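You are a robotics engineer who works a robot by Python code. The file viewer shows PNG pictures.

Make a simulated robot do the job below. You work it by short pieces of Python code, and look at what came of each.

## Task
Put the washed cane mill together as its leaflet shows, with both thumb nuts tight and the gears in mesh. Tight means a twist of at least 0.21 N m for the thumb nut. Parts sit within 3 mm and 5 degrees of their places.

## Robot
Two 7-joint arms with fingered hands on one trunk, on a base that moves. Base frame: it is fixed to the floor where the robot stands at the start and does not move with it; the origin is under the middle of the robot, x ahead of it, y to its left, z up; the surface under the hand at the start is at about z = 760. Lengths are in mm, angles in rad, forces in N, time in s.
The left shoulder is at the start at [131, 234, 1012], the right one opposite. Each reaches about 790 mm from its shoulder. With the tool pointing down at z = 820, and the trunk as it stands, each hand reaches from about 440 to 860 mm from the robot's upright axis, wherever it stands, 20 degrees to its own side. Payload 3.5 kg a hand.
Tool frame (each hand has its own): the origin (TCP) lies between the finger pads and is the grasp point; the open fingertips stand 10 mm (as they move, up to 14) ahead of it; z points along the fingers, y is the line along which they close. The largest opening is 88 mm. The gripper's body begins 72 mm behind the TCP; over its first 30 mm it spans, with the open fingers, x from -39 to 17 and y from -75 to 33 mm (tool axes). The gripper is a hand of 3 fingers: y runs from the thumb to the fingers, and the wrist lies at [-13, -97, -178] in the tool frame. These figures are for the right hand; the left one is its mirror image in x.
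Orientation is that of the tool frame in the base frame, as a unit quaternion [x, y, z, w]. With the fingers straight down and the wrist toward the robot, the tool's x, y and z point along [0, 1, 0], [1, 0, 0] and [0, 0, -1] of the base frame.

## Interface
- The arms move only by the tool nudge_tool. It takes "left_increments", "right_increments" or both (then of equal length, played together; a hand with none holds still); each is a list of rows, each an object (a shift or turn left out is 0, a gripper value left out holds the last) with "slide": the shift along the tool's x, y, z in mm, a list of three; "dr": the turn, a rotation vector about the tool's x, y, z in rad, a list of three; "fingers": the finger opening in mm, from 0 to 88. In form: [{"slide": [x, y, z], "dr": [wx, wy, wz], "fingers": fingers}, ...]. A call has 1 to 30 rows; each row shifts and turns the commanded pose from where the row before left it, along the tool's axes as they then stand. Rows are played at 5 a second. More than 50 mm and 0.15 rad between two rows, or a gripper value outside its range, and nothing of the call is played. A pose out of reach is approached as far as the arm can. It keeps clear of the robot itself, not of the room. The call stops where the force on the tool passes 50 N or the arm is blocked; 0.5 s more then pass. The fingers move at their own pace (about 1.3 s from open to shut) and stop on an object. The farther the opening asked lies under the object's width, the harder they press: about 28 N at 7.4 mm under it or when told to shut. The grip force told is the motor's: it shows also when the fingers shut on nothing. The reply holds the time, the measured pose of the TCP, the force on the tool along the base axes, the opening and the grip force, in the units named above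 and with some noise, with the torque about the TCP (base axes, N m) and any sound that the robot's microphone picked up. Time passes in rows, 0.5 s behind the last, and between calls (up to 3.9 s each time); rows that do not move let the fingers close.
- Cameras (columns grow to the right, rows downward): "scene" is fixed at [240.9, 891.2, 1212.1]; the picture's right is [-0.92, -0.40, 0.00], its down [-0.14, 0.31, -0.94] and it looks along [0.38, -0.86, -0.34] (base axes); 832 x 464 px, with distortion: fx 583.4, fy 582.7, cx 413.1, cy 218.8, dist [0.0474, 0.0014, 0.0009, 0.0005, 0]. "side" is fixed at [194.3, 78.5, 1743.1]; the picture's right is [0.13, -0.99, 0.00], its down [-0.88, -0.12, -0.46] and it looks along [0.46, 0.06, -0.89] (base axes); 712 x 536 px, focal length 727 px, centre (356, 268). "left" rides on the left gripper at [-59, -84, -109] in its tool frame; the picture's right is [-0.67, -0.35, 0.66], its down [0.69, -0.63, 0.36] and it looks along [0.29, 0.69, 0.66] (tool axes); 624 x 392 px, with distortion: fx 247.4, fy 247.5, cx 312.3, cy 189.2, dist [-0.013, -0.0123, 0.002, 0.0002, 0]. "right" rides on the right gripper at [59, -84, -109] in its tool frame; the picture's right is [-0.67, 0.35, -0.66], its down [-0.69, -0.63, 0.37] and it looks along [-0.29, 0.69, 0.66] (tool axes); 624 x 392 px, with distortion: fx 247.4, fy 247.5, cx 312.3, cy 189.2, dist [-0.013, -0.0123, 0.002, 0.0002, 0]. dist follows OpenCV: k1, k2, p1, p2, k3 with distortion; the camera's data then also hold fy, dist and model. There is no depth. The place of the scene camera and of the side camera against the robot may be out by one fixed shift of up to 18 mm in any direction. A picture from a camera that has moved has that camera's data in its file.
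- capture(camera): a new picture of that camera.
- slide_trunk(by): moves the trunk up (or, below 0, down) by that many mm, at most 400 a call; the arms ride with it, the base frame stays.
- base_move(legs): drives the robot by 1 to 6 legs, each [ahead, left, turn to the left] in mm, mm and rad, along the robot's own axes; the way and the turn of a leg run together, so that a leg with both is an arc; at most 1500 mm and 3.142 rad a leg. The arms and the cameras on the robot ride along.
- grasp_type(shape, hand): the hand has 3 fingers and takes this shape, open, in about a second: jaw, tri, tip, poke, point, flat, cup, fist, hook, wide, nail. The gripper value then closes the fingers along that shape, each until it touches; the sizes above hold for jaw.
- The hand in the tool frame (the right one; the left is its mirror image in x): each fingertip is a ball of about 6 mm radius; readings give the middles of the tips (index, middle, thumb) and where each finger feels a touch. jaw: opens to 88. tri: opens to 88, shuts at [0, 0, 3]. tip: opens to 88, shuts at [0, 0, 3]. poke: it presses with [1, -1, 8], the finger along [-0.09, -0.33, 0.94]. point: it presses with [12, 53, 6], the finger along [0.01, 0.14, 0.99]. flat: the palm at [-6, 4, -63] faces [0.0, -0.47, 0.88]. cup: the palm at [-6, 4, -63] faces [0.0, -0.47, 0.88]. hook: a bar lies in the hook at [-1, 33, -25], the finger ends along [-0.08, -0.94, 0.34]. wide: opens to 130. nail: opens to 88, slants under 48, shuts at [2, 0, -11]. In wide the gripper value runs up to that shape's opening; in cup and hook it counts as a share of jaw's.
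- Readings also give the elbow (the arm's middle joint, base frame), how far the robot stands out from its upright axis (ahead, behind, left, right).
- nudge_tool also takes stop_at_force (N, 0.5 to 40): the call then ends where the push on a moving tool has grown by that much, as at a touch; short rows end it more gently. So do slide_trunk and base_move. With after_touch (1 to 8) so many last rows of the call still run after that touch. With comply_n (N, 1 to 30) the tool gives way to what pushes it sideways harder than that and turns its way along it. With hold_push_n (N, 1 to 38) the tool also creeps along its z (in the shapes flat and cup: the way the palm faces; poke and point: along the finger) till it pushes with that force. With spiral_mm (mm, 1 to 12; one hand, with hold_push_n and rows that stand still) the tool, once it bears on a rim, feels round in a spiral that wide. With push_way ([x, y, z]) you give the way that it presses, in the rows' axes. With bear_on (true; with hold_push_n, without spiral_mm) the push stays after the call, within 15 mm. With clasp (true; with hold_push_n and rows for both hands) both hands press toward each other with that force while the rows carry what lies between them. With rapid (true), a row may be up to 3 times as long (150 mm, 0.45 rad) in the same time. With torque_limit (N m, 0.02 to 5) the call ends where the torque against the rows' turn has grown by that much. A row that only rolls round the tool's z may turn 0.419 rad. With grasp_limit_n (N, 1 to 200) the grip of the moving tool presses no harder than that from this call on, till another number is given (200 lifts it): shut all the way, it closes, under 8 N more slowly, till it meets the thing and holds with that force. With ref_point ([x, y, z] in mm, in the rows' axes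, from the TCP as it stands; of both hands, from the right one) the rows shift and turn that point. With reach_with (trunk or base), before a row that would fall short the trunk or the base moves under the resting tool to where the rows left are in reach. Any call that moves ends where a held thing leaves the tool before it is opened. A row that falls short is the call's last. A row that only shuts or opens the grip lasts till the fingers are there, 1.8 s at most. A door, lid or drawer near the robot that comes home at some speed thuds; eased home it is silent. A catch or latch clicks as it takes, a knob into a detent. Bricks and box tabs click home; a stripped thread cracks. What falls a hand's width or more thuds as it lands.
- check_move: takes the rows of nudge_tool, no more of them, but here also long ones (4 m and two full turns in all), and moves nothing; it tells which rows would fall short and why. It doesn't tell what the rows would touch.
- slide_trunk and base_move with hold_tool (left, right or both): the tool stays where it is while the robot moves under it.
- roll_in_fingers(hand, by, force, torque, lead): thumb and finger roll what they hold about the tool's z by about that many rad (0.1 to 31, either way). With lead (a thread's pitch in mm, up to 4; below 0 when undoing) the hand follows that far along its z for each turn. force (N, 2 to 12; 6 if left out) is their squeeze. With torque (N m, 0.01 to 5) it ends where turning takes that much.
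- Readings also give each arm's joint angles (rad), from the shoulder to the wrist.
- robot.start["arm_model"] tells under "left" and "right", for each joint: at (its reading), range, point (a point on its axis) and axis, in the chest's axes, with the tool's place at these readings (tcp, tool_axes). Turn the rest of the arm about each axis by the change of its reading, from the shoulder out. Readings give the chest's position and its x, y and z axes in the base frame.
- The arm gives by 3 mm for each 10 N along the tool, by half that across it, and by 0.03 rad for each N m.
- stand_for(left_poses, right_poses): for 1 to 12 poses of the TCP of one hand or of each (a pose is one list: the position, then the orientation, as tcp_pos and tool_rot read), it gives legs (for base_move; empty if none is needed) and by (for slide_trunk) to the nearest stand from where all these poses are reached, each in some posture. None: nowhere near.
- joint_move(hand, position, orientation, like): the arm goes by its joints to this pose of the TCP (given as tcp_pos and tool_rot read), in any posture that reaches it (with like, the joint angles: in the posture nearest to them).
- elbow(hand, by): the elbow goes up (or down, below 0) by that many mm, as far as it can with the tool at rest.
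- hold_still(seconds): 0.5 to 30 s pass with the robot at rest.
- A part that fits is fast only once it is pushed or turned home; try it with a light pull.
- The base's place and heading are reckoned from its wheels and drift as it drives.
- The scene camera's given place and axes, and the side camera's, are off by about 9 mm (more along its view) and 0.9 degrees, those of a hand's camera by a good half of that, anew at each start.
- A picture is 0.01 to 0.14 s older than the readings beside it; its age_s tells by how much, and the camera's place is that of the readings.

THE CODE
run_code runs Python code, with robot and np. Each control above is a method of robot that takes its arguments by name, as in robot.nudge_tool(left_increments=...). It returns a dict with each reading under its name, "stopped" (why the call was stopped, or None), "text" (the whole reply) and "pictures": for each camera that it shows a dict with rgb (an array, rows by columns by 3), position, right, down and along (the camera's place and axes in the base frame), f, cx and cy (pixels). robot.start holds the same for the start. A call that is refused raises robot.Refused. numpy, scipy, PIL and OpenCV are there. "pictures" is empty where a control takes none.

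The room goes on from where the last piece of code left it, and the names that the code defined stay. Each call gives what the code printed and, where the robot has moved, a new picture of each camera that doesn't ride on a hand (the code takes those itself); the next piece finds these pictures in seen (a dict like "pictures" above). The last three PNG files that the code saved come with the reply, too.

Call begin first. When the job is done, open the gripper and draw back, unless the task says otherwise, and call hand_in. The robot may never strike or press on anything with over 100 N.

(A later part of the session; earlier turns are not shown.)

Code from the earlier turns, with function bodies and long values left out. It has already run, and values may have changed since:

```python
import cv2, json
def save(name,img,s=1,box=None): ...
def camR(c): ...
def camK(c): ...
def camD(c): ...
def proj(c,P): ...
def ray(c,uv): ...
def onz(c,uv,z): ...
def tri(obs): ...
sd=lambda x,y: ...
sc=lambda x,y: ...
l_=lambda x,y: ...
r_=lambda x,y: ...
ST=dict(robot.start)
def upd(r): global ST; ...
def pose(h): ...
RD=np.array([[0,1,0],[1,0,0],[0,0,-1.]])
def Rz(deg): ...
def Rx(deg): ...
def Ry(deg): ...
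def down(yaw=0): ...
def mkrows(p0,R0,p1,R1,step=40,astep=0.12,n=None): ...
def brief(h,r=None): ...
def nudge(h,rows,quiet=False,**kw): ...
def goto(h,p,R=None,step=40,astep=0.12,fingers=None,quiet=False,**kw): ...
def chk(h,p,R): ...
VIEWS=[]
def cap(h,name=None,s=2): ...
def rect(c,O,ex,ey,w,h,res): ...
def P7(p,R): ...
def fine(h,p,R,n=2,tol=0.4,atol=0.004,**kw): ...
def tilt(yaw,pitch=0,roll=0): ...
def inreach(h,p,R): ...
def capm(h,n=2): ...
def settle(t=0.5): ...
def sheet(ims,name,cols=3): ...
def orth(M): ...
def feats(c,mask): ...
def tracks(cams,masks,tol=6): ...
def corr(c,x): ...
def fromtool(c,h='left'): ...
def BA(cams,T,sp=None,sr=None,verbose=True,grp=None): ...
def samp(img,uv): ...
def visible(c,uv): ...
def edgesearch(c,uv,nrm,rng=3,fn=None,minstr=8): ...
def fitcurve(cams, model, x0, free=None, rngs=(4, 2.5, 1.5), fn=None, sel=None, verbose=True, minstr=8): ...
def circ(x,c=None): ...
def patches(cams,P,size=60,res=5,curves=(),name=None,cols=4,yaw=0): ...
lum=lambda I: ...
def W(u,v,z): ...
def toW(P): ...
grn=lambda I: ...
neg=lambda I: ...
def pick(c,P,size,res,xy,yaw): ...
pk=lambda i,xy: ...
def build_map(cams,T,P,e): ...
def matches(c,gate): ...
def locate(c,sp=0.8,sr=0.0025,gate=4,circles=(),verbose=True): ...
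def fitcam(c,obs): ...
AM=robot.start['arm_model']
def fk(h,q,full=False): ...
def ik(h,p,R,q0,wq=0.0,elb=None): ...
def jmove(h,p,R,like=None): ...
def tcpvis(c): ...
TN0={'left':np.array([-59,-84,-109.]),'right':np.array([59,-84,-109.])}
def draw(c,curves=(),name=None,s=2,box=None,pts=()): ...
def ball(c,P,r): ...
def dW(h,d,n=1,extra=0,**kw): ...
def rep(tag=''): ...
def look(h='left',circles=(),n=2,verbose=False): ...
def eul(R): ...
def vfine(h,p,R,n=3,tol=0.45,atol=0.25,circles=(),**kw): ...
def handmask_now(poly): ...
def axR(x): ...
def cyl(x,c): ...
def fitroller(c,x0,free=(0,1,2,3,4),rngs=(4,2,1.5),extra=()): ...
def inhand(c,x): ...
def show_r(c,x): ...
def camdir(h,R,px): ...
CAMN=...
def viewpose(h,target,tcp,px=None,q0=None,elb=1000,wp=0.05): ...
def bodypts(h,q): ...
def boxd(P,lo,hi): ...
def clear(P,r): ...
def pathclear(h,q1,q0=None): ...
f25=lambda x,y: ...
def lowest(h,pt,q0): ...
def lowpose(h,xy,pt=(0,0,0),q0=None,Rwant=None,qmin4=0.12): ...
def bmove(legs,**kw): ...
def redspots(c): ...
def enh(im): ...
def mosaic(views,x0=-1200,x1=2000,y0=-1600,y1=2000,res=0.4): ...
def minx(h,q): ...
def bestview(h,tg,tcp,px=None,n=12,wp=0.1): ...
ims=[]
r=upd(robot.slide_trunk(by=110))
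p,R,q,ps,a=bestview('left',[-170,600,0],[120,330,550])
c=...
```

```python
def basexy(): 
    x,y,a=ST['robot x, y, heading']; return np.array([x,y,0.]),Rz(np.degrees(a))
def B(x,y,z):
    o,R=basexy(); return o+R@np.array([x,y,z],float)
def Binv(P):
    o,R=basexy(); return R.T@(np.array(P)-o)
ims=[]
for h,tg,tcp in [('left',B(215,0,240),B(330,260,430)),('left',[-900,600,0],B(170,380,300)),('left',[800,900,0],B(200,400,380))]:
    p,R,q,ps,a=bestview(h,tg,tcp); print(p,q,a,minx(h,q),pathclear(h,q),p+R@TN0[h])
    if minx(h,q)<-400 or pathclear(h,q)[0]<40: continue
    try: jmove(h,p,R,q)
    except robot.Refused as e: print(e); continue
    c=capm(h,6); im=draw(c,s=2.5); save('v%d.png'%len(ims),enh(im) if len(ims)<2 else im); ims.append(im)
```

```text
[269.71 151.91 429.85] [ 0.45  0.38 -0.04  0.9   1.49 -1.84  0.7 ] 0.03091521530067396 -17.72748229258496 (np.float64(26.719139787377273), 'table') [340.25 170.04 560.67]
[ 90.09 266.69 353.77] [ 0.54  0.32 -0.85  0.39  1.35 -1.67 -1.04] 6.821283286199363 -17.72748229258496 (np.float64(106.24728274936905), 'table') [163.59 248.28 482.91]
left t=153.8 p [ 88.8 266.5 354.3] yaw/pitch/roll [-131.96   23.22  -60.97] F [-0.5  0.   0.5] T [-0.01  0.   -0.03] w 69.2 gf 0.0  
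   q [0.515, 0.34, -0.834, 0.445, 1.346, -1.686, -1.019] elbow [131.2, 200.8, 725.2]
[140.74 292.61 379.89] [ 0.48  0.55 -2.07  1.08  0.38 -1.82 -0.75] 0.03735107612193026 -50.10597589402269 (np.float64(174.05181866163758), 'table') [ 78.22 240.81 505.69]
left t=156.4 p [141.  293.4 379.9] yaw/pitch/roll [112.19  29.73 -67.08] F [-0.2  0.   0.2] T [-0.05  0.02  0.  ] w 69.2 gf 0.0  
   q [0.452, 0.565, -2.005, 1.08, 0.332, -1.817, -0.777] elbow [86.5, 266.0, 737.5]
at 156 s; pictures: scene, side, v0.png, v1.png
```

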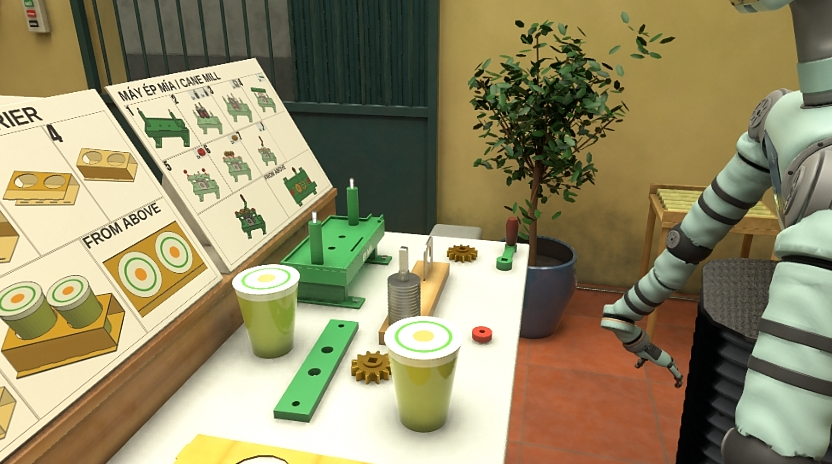

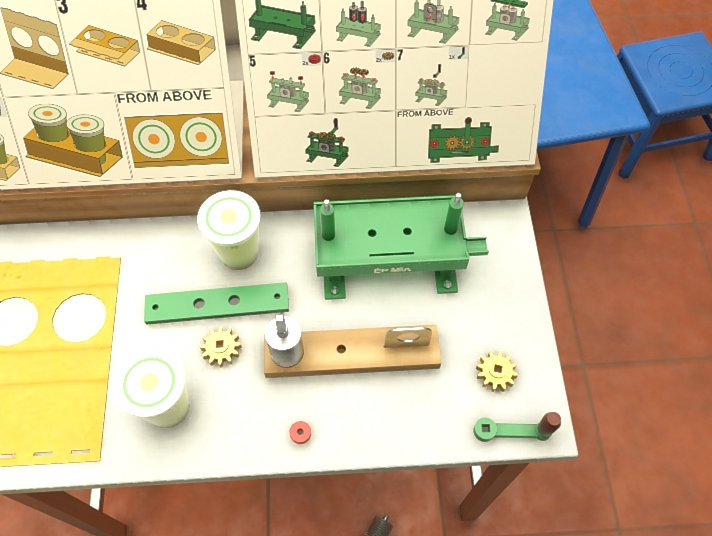

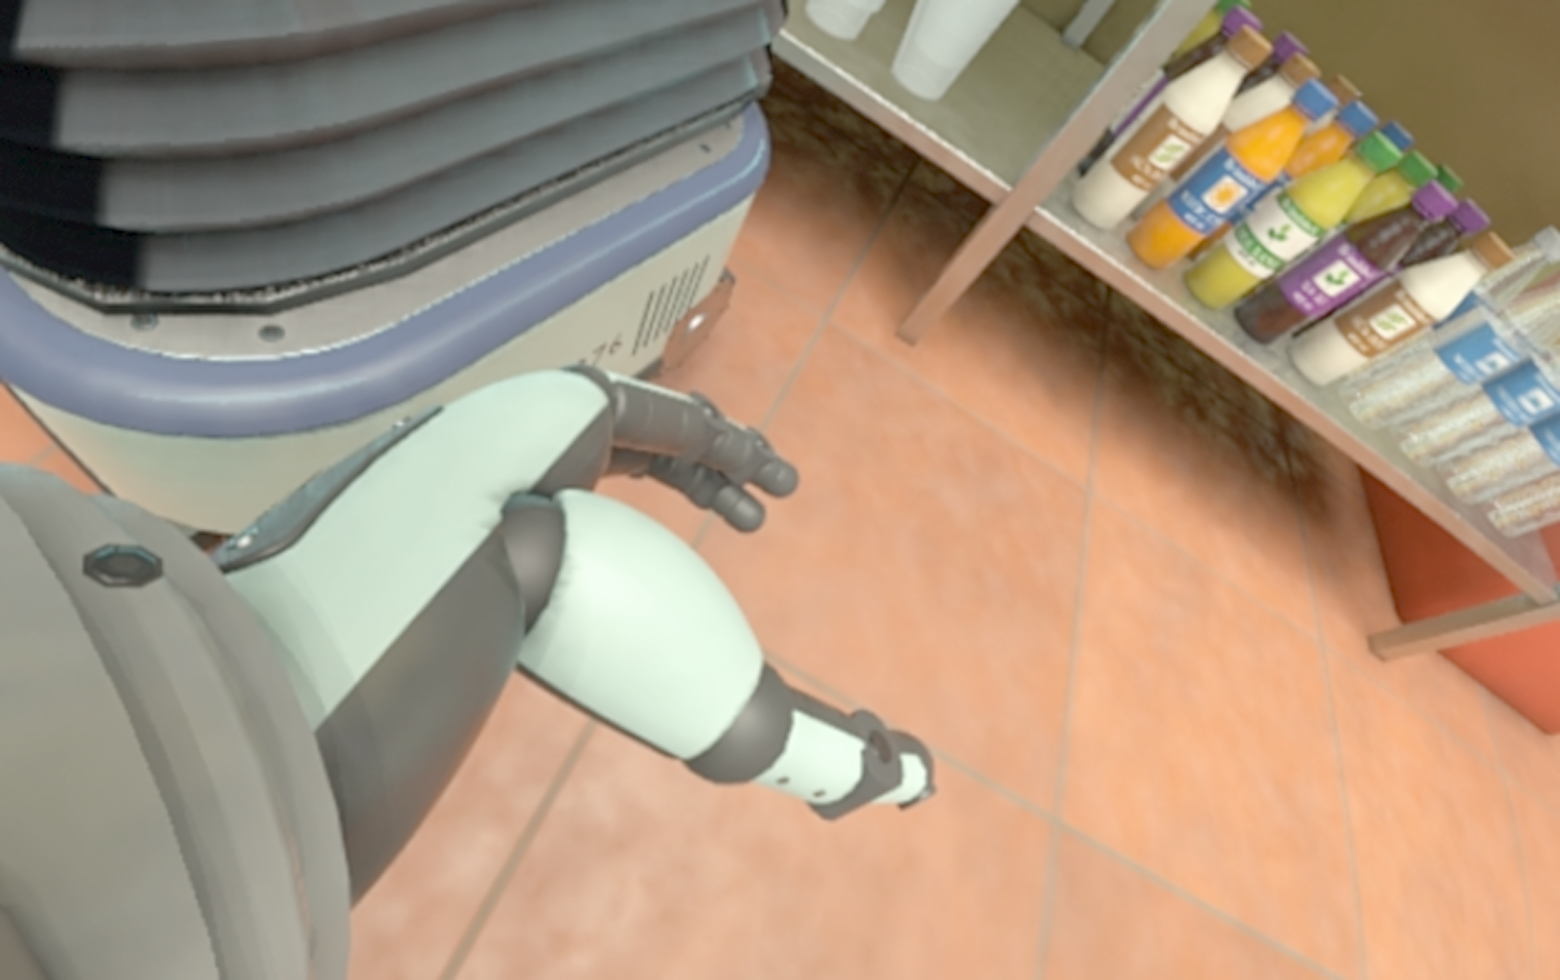

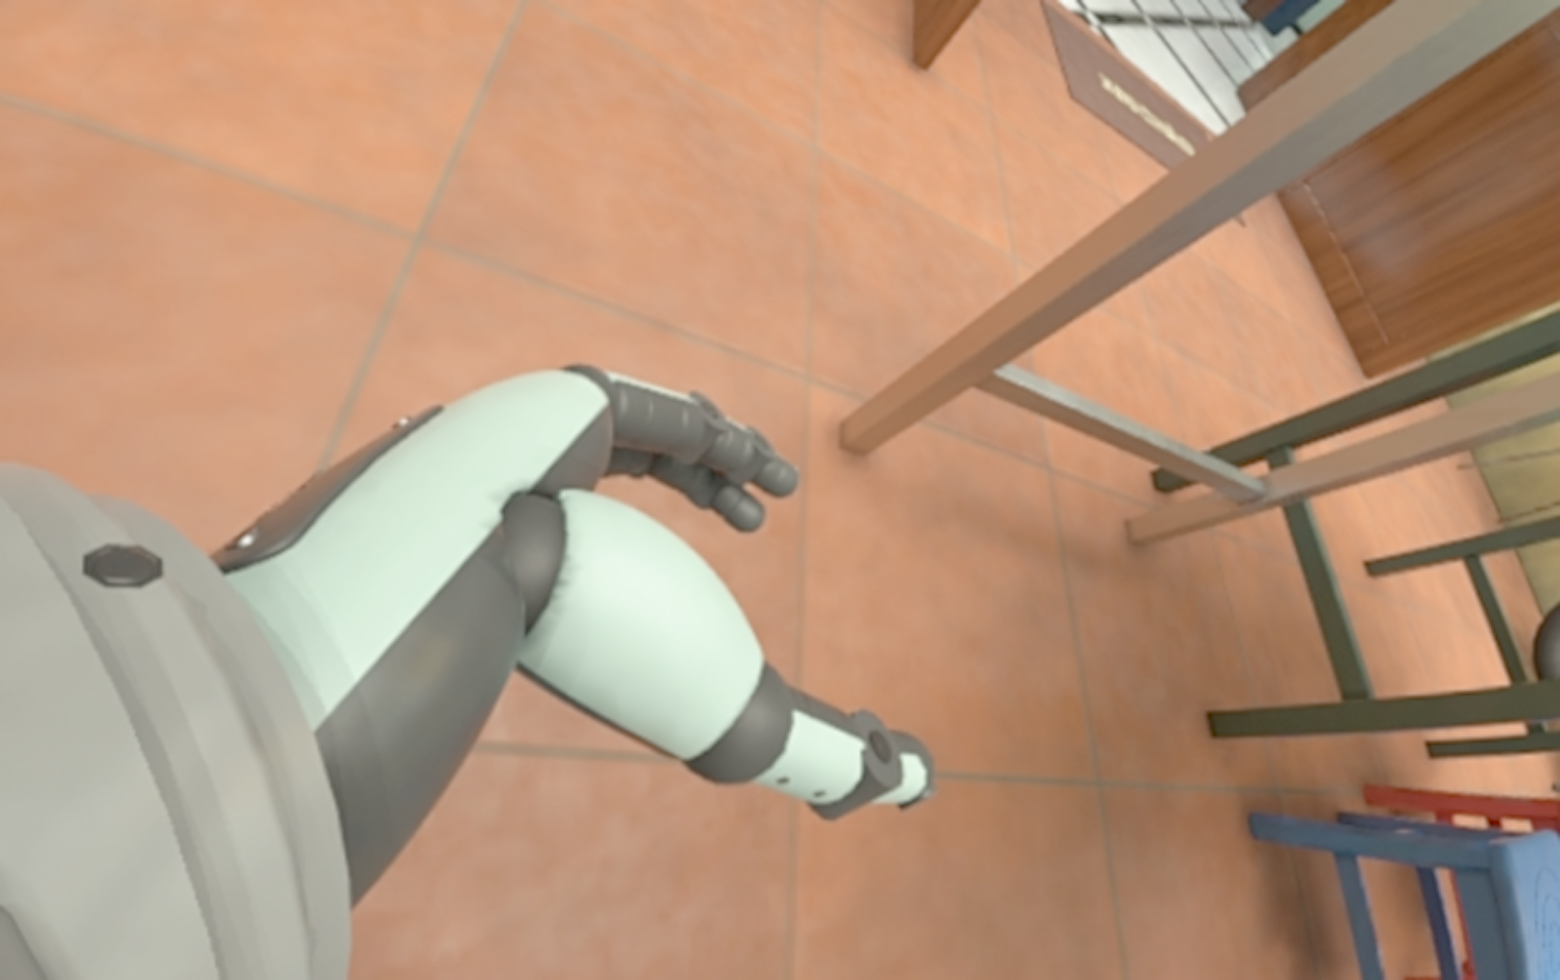

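```python
def redmap(c,s=2.5):
    im=cv2.GaussianBlur(c['rgb'].astype(np.float32),(0,0),0.6);r,g,b_=im[...,0],im[...,1],im[...,2]
    red=(r-g+0.5*np.minimum(b_-g,0.1*g))/(r+25); u=(red*300+60).clip(0,255).astype(np.uint8); bg=cv2.medianBlur(u,11).astype(np.float32)
    floorish=(bg>60+300*0.18)
    d=((u-bg)/25).clip(0,1)*floorish
    gray=enh(c['rgb']).mean(-1)*0.7; out=np.stack([gray*(1-d)+255*d,gray*(1-d)+255*d,gray*(1-d)],-1).astype(np.uint8)
    return cv2.resize(out,None,fx=s,fy=s,interpolation=cv2.INTER_NEAREST) if s!=1 else out
ids=[61,62,63,64,65,69,71,72,73,74,75,77,79,80,81,68,70,22]
print(len(VIEWS))
sheet([redmap(VIEWS[i],1) for i in ids[:9]],'a.png',3);sheet([redmap(VIEWS[i],1) for i in ids[9:]],'b.png',3)
```

```text
82
at 156 s; pictures: a.png, b.png
```

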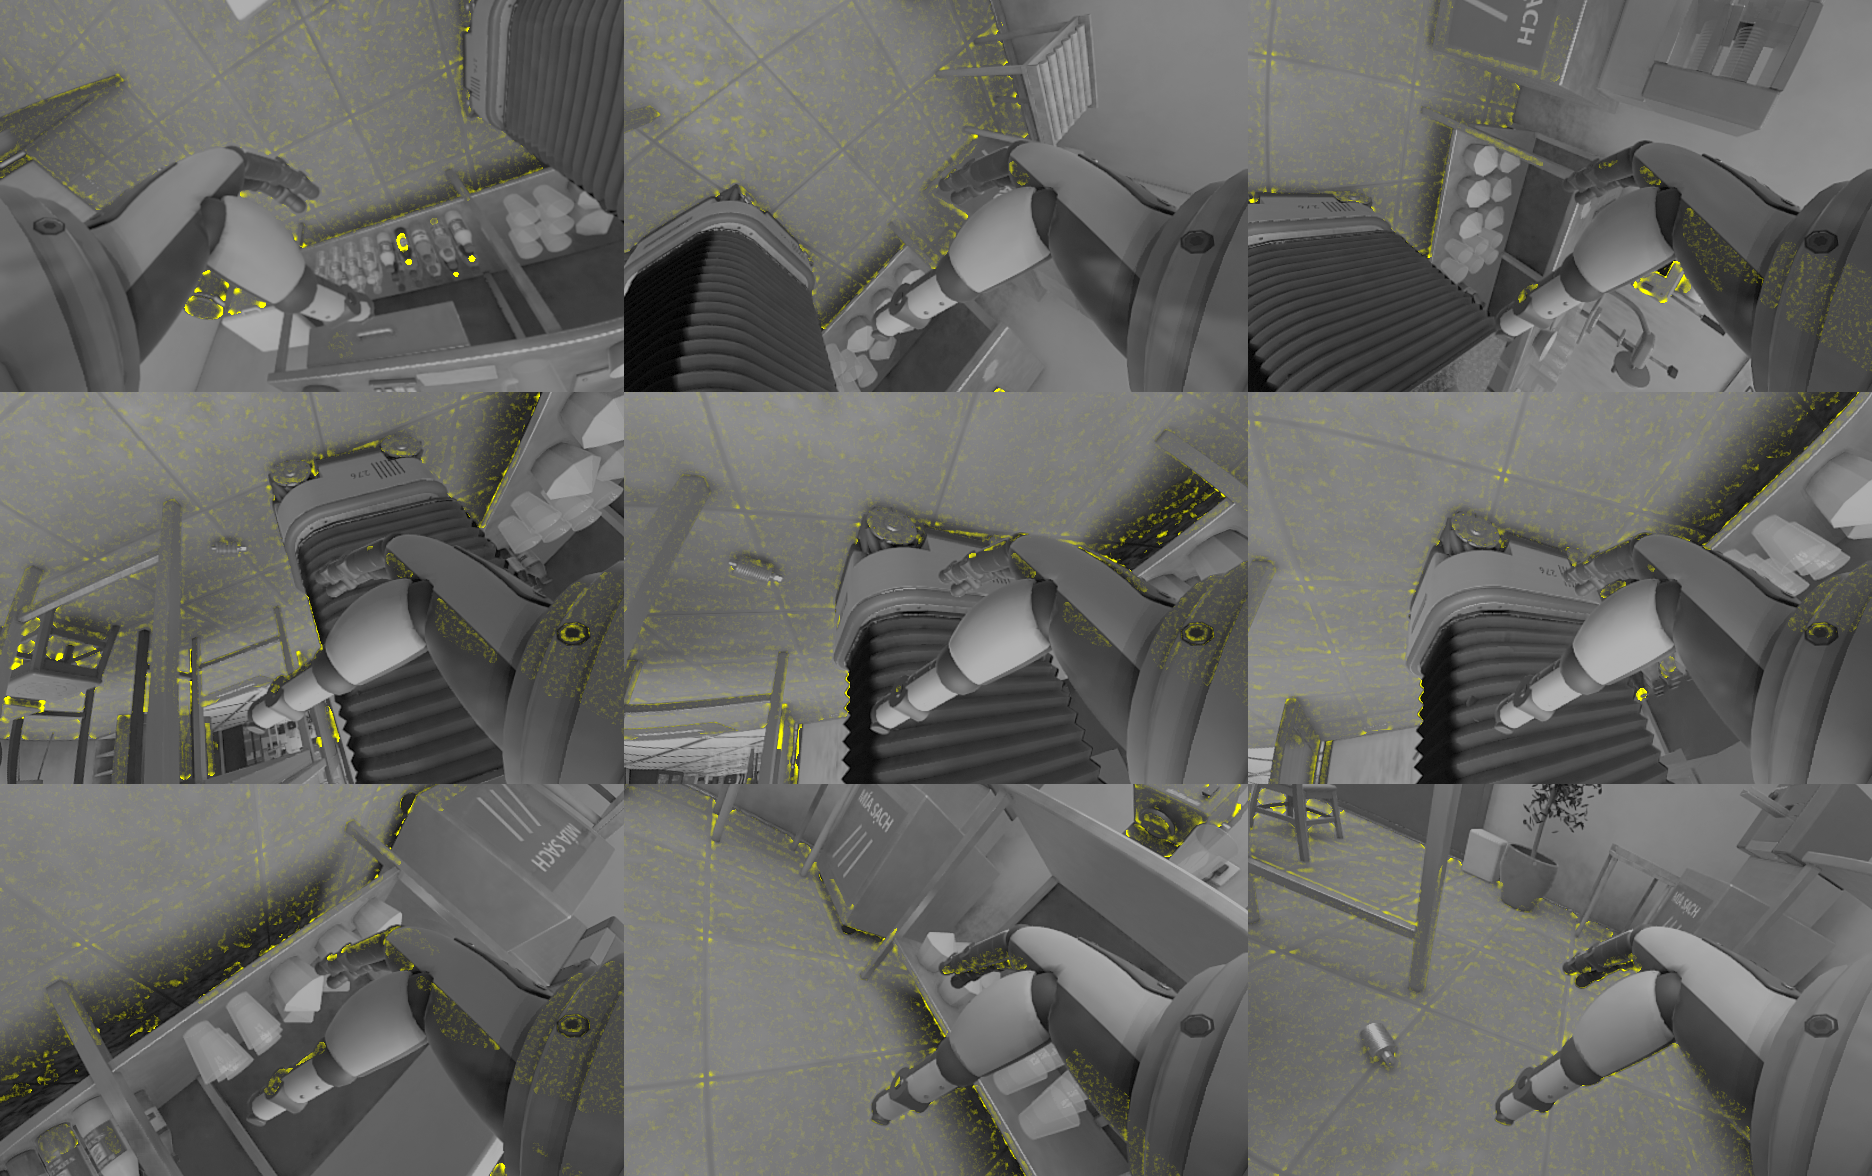

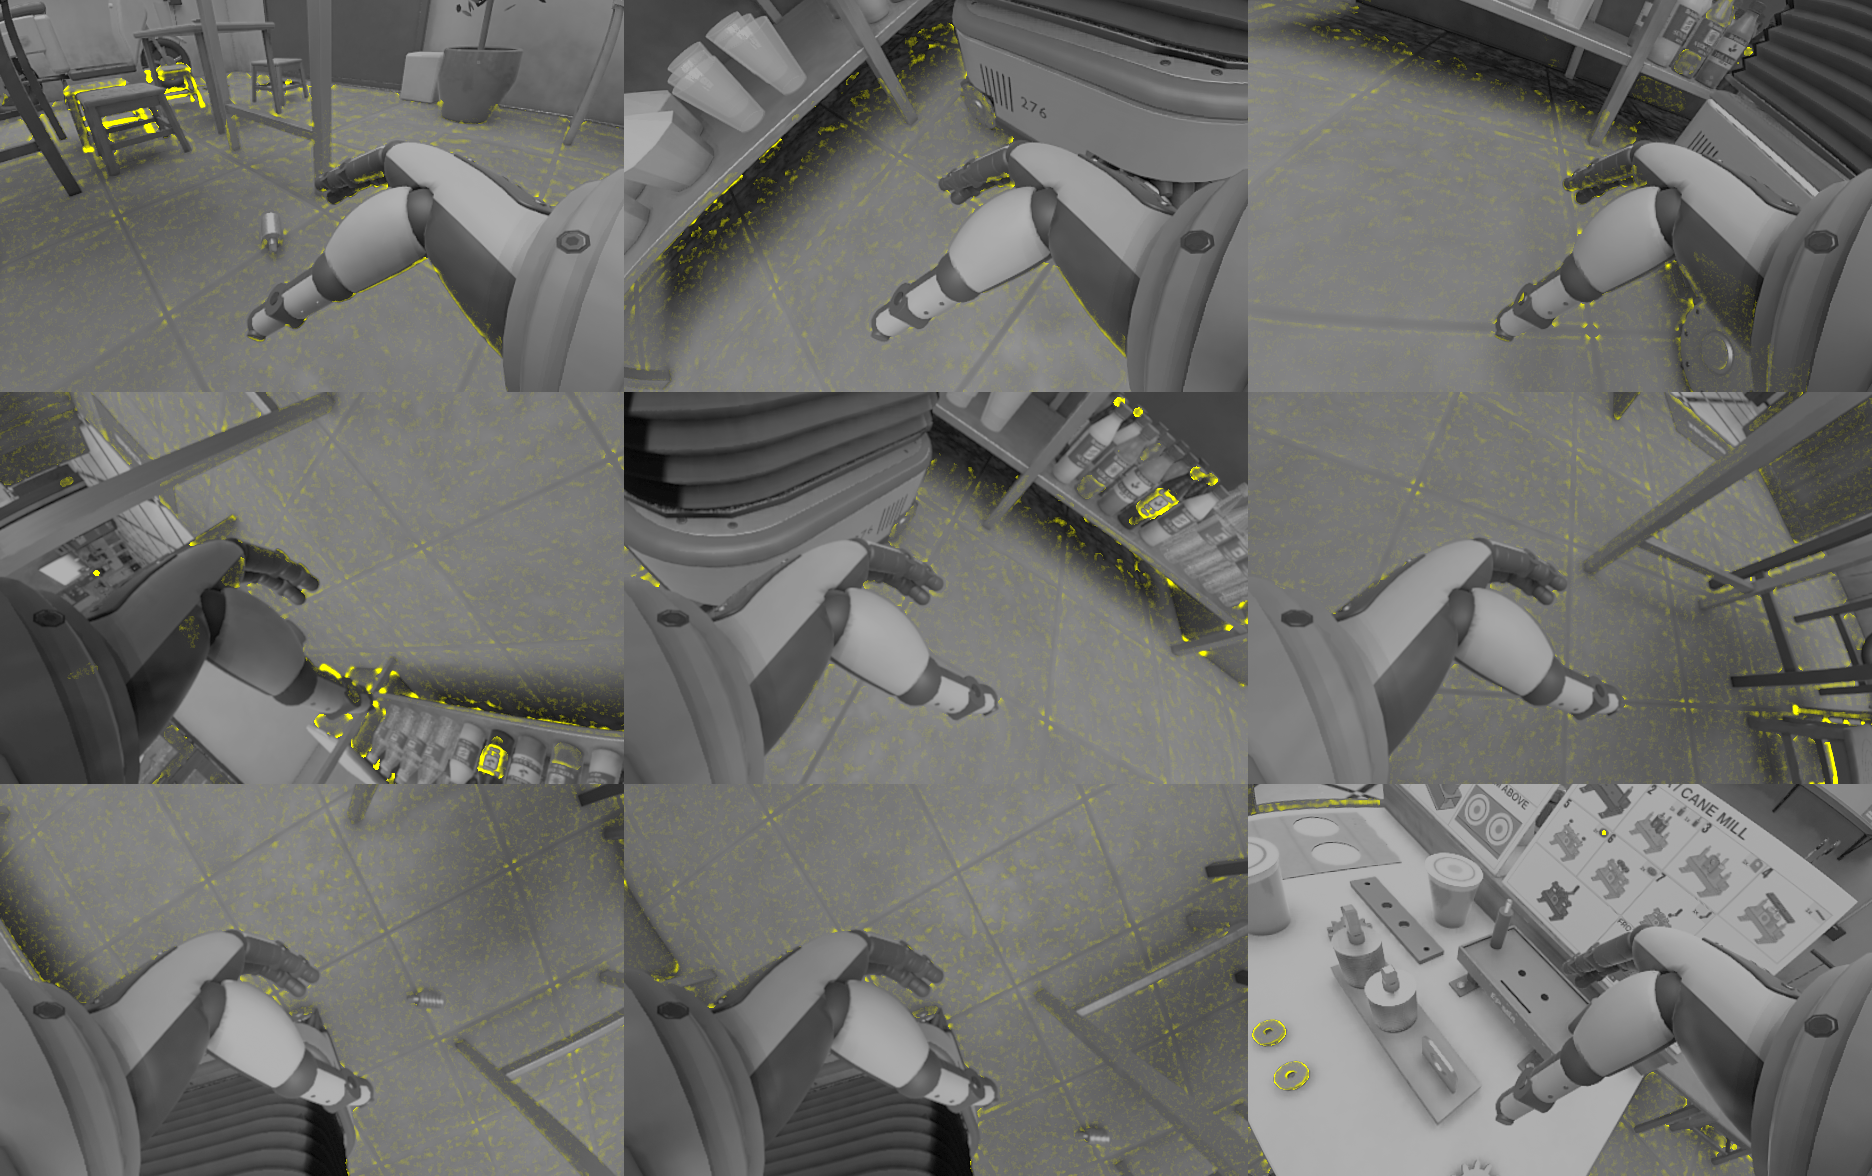

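```python
ims=[]
for h,tg,tcp in [('right',B(215,0,240),B(380,-230,400)),('right',B(200,0,100),B(400,-260,260))]:
    p,R,q,ps,a=bestview(h,tg,tcp); print(p,q,a,minx(h,q),pathclear(h,q),p+R@TN0[h])
    if minx(h,q)<-400 or pathclear(h,q)[0]<40: continue
    try: jmove(h,p,R,q)
    except robot.Refused as e: print(e); continue
    c=capm(h,6); im=draw(c,s=2.5); save('v%d.png'%len(ims),enh(im)); ims.append(im)
```

```text
[ 313.96 -337.78  403.01] [0.93 0.09 1.79 0.52 2.06 1.83 0.66] 0.41762713633124926 -9.993655720036543 (np.float64(232.8846624606831), 'table') [ 288.58 -419.92  525.59]
right t=157.8 p [ 313.4 -337.4  401. ] yaw/pitch/roll [65.66 -0.42 33.37] F [ 0.1  1.1 -0.3] T [-0.01  0.    0.  ] w 87.7 gf 0.0  
   q [0.925, 0.054, 1.724, 0.581, 2.1, 1.878, 0.63] elbow [218.5, -354.4, 760.9]
[ 293.   -347.31  323.61] [0.84 0.08 1.86 0.38 2.27 1.19 1.02] 7.639171606962026 -7.414055181527075 (np.float64(229.60493156209526), 'table') [ 250.97 -382.5   462.94]
right t=158.9 p [ 292.7 -346.8  323. ] yaw/pitch/roll [52.99 13.49 23.1 ] F [ 0.7 -0.6  0.9] T [0.   0.02 0.  ] w 87.7 gf 0.2  
   q [0.848, 0.045, 1.847, 0.45, 2.272, 1.236, 0.984] elbow [192.7, -358.3, 744.3]
at 159 s; pictures: scene, side, v0.png, v1.png
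```

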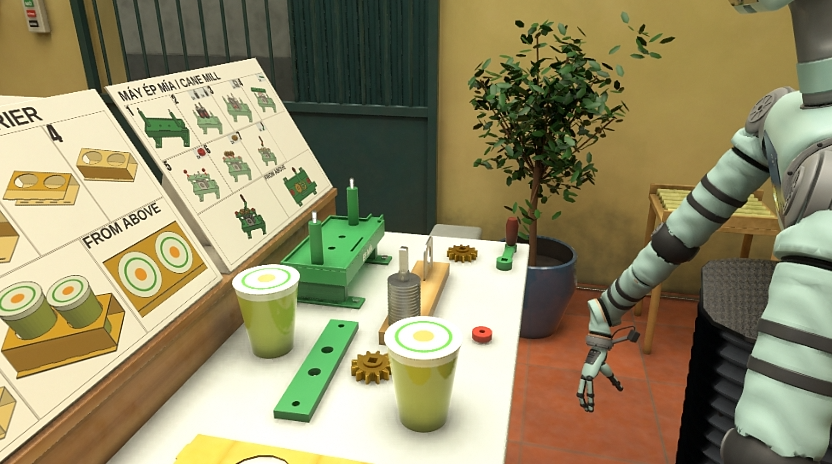

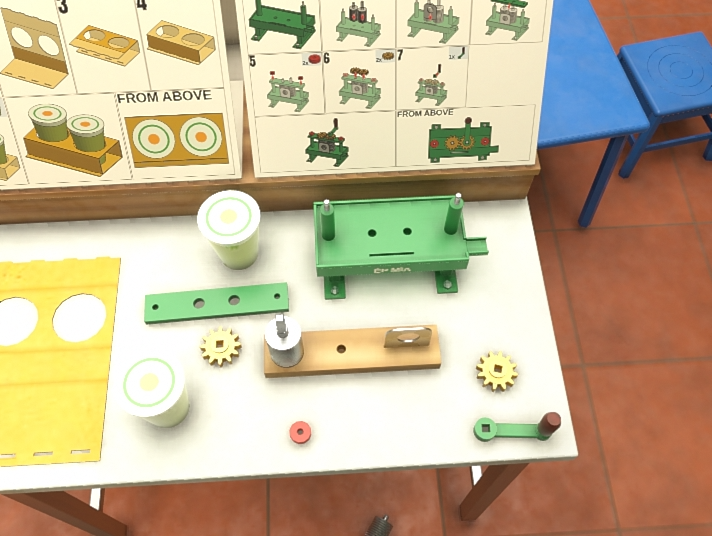

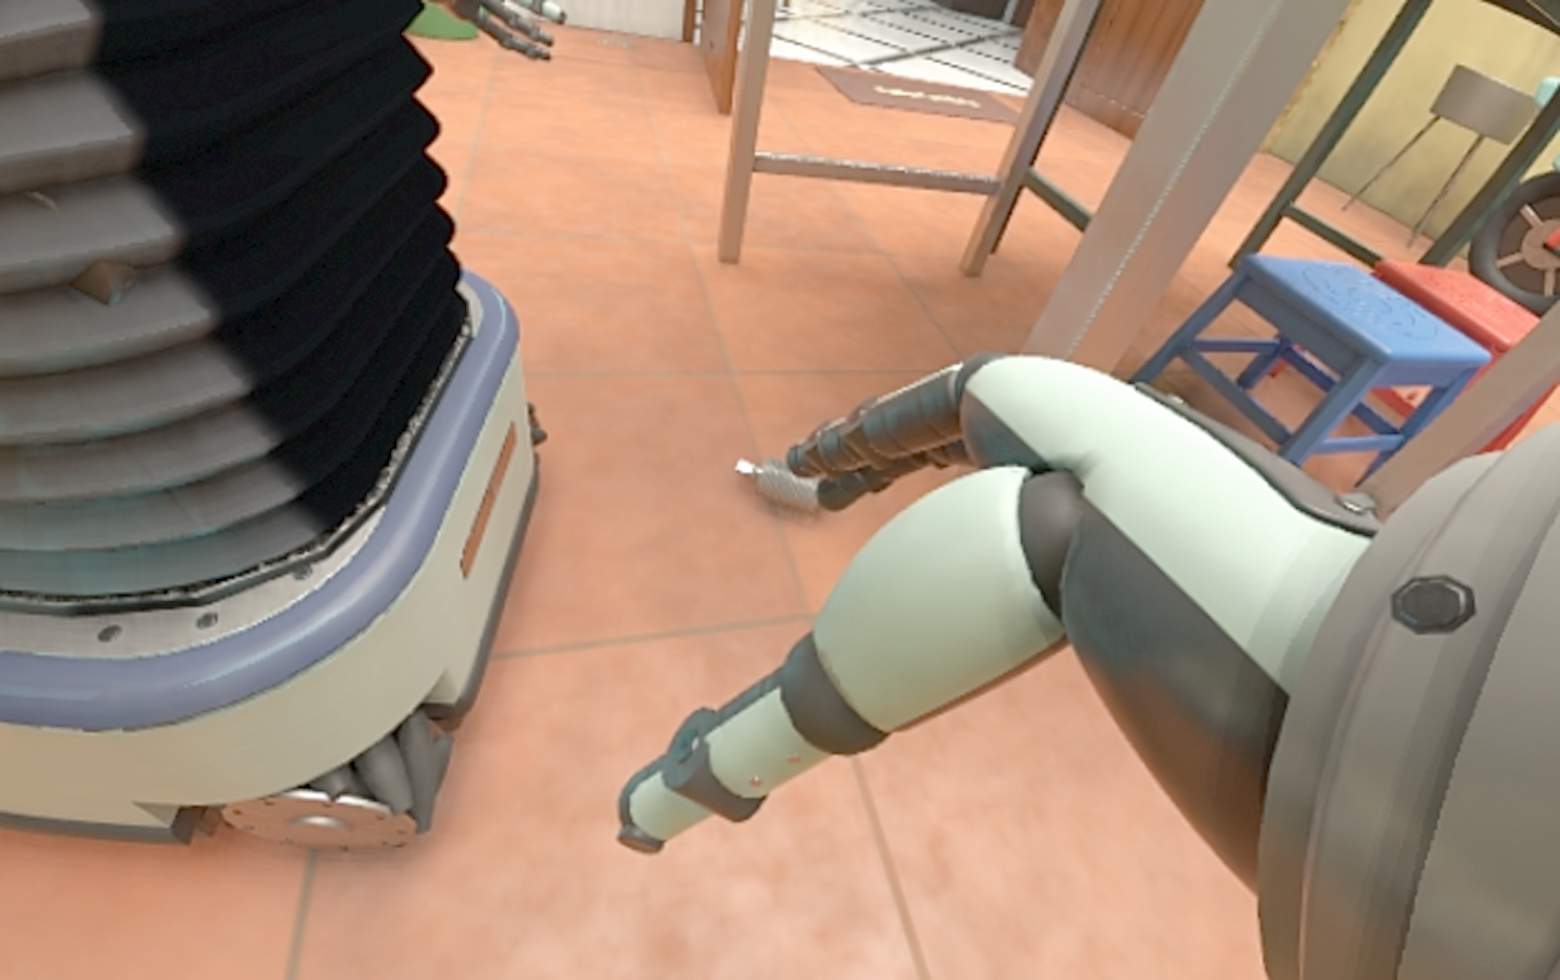

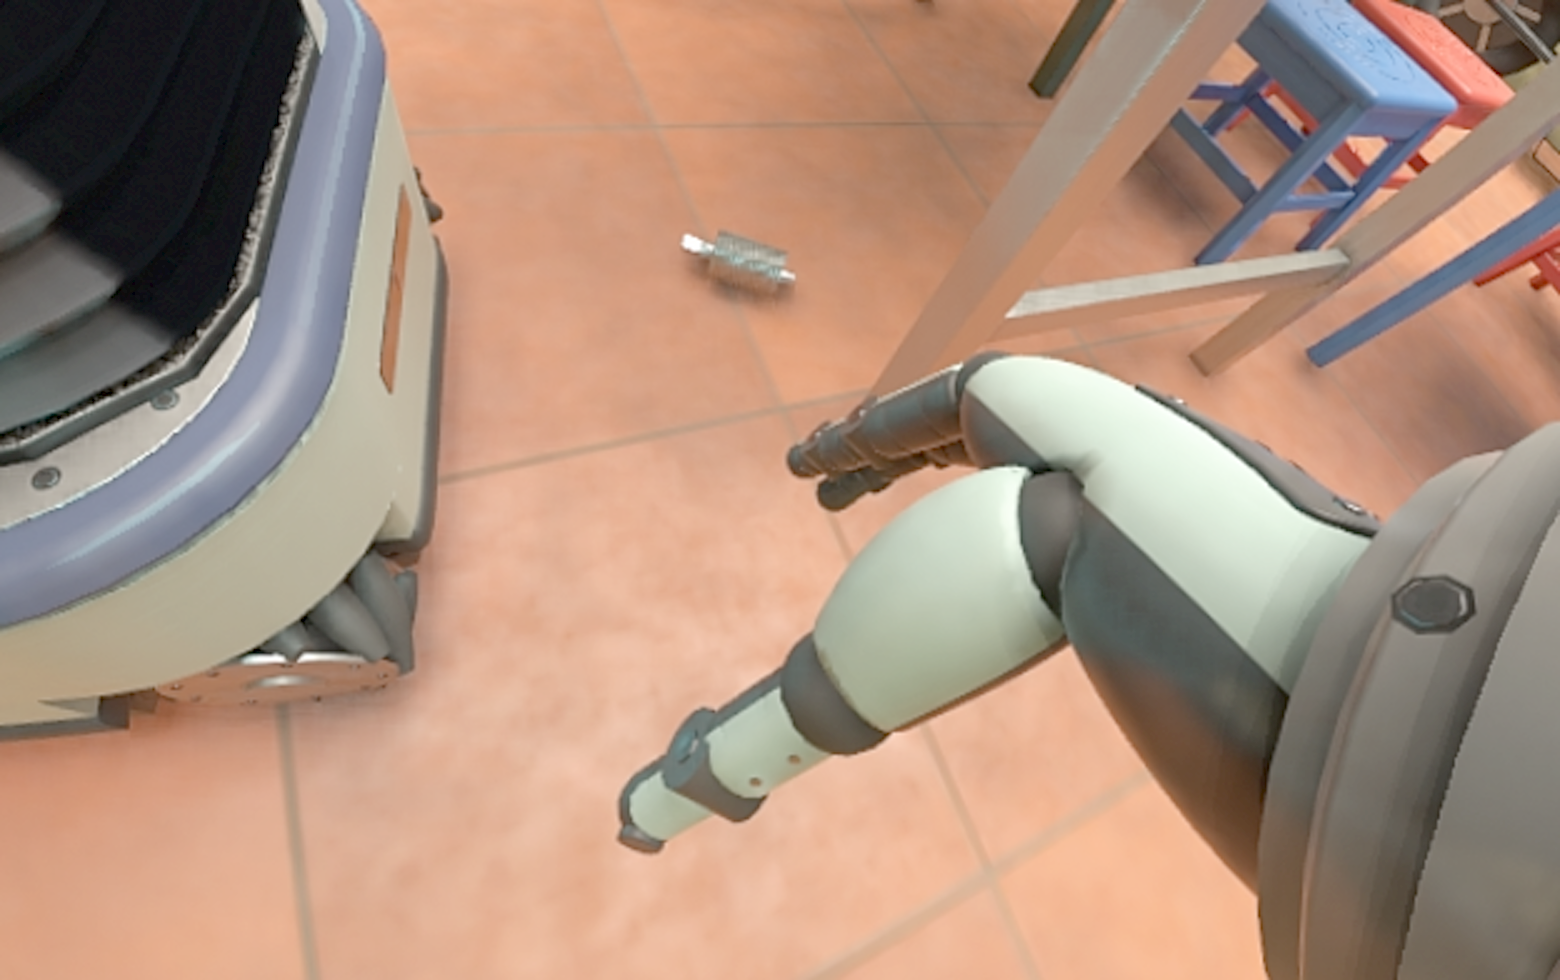

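```python
p0,R0=pose('right'); print(Binv(p0))
for z in (330,450,600):
    Rt=Rz(90)@Ry(-35)@RD
    res=[]
    for y in (-330,-280,-250,-220,-190,-150,-100):
        t=robot.check_move(right_increments=mkrows(p0,R0,B(150,-380,z+30),Rt,400,3)+mkrows(B(150,-380,z+30),Rt,B(150,y,z),Rt,400,3))['text'].split('\n')[0]
        print(z,y,t[:200])
```

```text
[ 356.48 -238.41  323.  ]
330 -330 right hand would fall short: row 1, 2 (row 1: the arm is stretched; short by 114.0 mm and 0.489 rad; the last pose is in reach with the trunk moved by -100.0 mm; with reach_with the robot looks for a 
330 -280 right hand would fall short: row 1, 2 (row 1: the arm is stretched; short by 114.0 mm and 0.489 rad; the last pose is in reach with the trunk moved by -100.0 mm; with reach_with the robot looks for a 
330 -250 right hand would fall short: row 1, 2 (row 1: the arm is stretched; short by 114.0 mm and 0.489 rad; the last pose is in reach with the trunk moved by -100.0 mm; with reach_with the robot looks for a 
330 -220 right hand would fall short: row 1, 2 (row 1: the arm is stretched; short by 114.0 mm and 0.489 rad; the last pose is in reach with the trunk moved by -100.0 mm; with reach_with the robot looks for a 
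330 -190 right hand would fall short: row 1, 2 (row 1: the arm is stretched; short by 114.0 mm and 0.489 rad; no clear posture reaches the last pose from here; with reach_with the robot looks for a place from 
330 -150 right hand would fall short: row 1, 2 (row 1: the arm is stretched; short by 114.0 mm and 0.489 rad; no clear posture reaches the last pose from here; with reach_with the robot looks for a place from 
330 -100 right hand would fall short: row 1, 2 (row 1: the arm is stretched; short by 114.0 mm and 0.489 rad; no clear posture reaches the last pose from here; with reach_with the robot looks for a place from 
450 -330 right hand would fall short: row 1, 2 (row 1: joint 3, 6 at its end (1 is at the shoulder); short by 21.0 mm and 0.07 rad; another posture of the arm reaches the last pose; with reach_with the robot l
450 -280 right hand would fall short: row 1, 2 (row 1: joint 3, 6 at its end (1 is at the shoulder); short by 21.0 mm and 0.07 rad; another posture of the arm reaches the last pose; with reach_with the robot l
450 -250 right hand would fall short: row 1, 2 (row 1: joint 3, 6 at its end (1 is at the shoulder); short by 21.0 mm and 0.07 rad; another posture of the arm reaches the last pose; with reach_with the robot l
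450 -220 right hand would fall short: row 1, 2 (row 1: joint 3, 6 at its end (1 is at the shoulder); short by 21.0 mm and 0.07 rad; another posture of the arm reaches the last pose; with reach_with the robot l
450 -190 right hand would fall short: row 1, 2 (row 1: joint 3, 6 at its end (1 is at the shoulder); short by 21.0 mm and 0.07 rad; no clear posture reaches the last pose from here; it does with the base 71.0 
450 -150 right hand would fall short: row 1, 2 (row 1: joint 3, 6 at its end (1 is at the shoulder); short by 21.0 mm and 0.07 rad; no clear posture reaches the last pose from here; it does with the base 71.0 
450 -100 right hand would fall short: row 1, 2 (row 1: joint 3, 6 at its end (1 is at the shoulder); short by 21.0 mm and 0.07 rad; no clear posture reaches the last pose from here; it does with the base -71.0
600 -330 right hand would fall short: row 1, 2 (row 1: joint 3, 6 at its end (1 is at the shoulder); short by 99.0 mm and 0.279 rad; another posture of the arm reaches the last pose; with reach_with the robot 
600 -280 right hand would fall short: row 1, 2 (row 1: joint 3, 6 at its end (1 is at the shoulder); short by 99.0 mm and 0.279 rad; another posture of the arm reaches the last pose; with reach_with the robot 
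600 -250 right hand would fall short: row 1, 2 (row 1: joint 3, 6 at its end (1 is at the shoulder); short by 99.0 mm and 0.279 rad; another posture of the arm reaches the last pose; with reach_with the robot 
600 -220 right hand would fall short: row 1, 2 (row 1: joint 3, 6 at its end (1 is at the shoulder); short by 99.0 mm and 0.279 rad; another posture of the arm reaches the last pose; with reach_with the robot 
600 -190 right hand would fall short: row 1, 2 (row 1: joint 3, 6 at its end (1 is at the shoulder); short by 99.0 mm and 0.279 rad; the last pose is in reach with the trunk moved by -100.0 mm; with reach_with
600 -150 right hand would fall short: row 1, 2 (row 1: joint 3, 6 at its end (1 is at the shoulder); short by 99.0 mm and 0.279 rad; the last pose is in reach with the trunk moved by -100.0 mm; with reach_with
600 -100 right hand would fall short: row 1, 2 (row 1: joint 3, 6 at its end (1 is at the shoulder); short by 99.0 mm and 0.279 rad; no clear posture reaches the last pose from here; it does with the base -71.
at 159 s; pictures: scene, side
```

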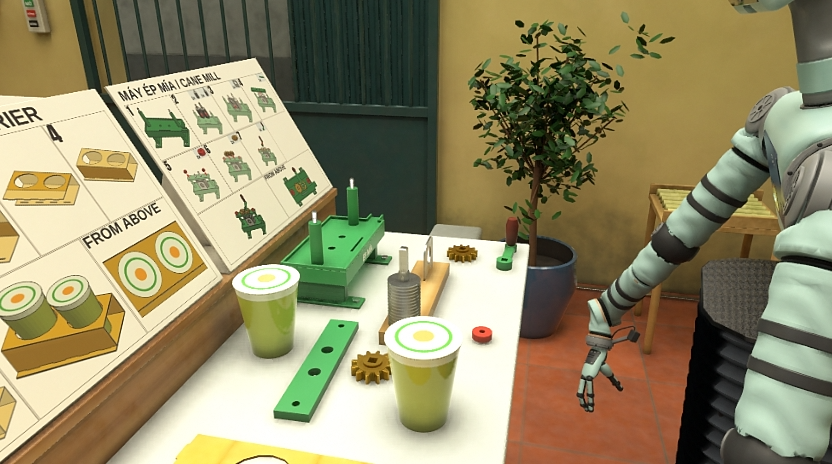

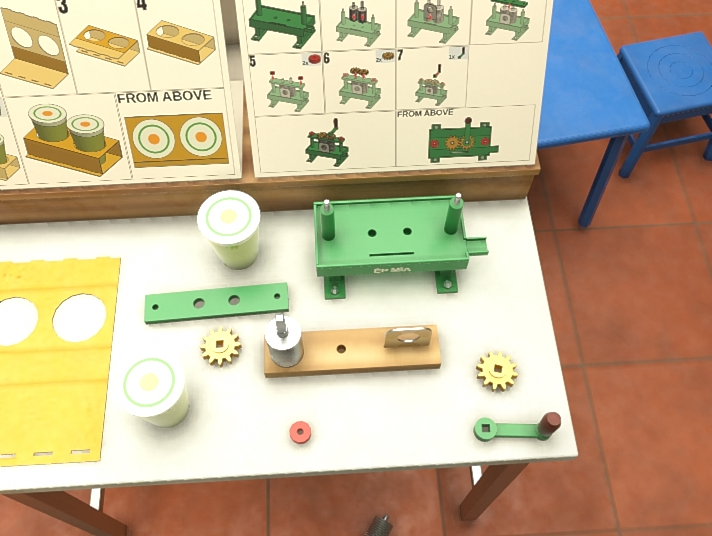

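```python
def dark(im,g=4): return (255*(np.clip(im.astype(float)*g/255,0,1))**0.7).astype(np.uint8)
save('a.png',dark(draw(VIEWS[77],s=4,box=(40,0,480,170))))
def trunk(by):
    for k in range(3):
        z0=ST['trunk travel left (down, up)'][0]
        r=upd(robot.slide_trunk(by=float(by))); moved=-(ST['trunk travel left (down, up)'][0]-z0); by-=moved
        if r['stopped'] or abs(by)<8 or (by<0 and ST['trunk travel left (down, up)'][0]>-2): break
    print('trunk',r['stopped'],ST['trunk travel left (down, up)'],Binv(ST['chest position']),Binv(pose('left')[0]),Binv(pose('right')[0]))
trunk(-120)
p,R,q,ps,a=bestview('left',[-1100,650,0],B(170,400,150),px=(380,60),wp=0.15); print(p,q,a,minx('left',q),pathclear('left',q),p+R@TN0['left'])
if minx('left',q)>-400 and pathclear('left',q)[0]>40:
    jmove('left',p,R,q); c=capm('left',10); save('b.png',enh(draw(c,s=2.5))); save('c.png',dark(draw(c,s=4,box=(180,0,624,200))))
```

```text
trunk None [0.0, 455.0] [125.37   3.53 883.8 ] [199.61 399.61 271.1 ] [ 357.27 -239.39  214.7 ]
[107.71 290.05 165.79] [ 0.62  0.39 -0.83  0.42  1.25 -1.5  -2.11] 3.862711084171174 -51.22183009184024 (np.float64(191.99648227227647), 'table') [205.9  312.3  276.61]
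left t=162.8 p [107.5 289.5 164.6] yaw/pitch/roll [-166.55   -8.03  -29.28] F [ 0.5 -0.7  0. ] T [0.05 0.01 0.01] w 69.2 gf 0.1  
   q [0.585, 0.394, -0.73, 0.494, 1.166, -1.55, -2.079] elbow [152.5, 213.8, 574.3]
at 163 s; pictures: scene, side, a.png, b.png, c.png
```

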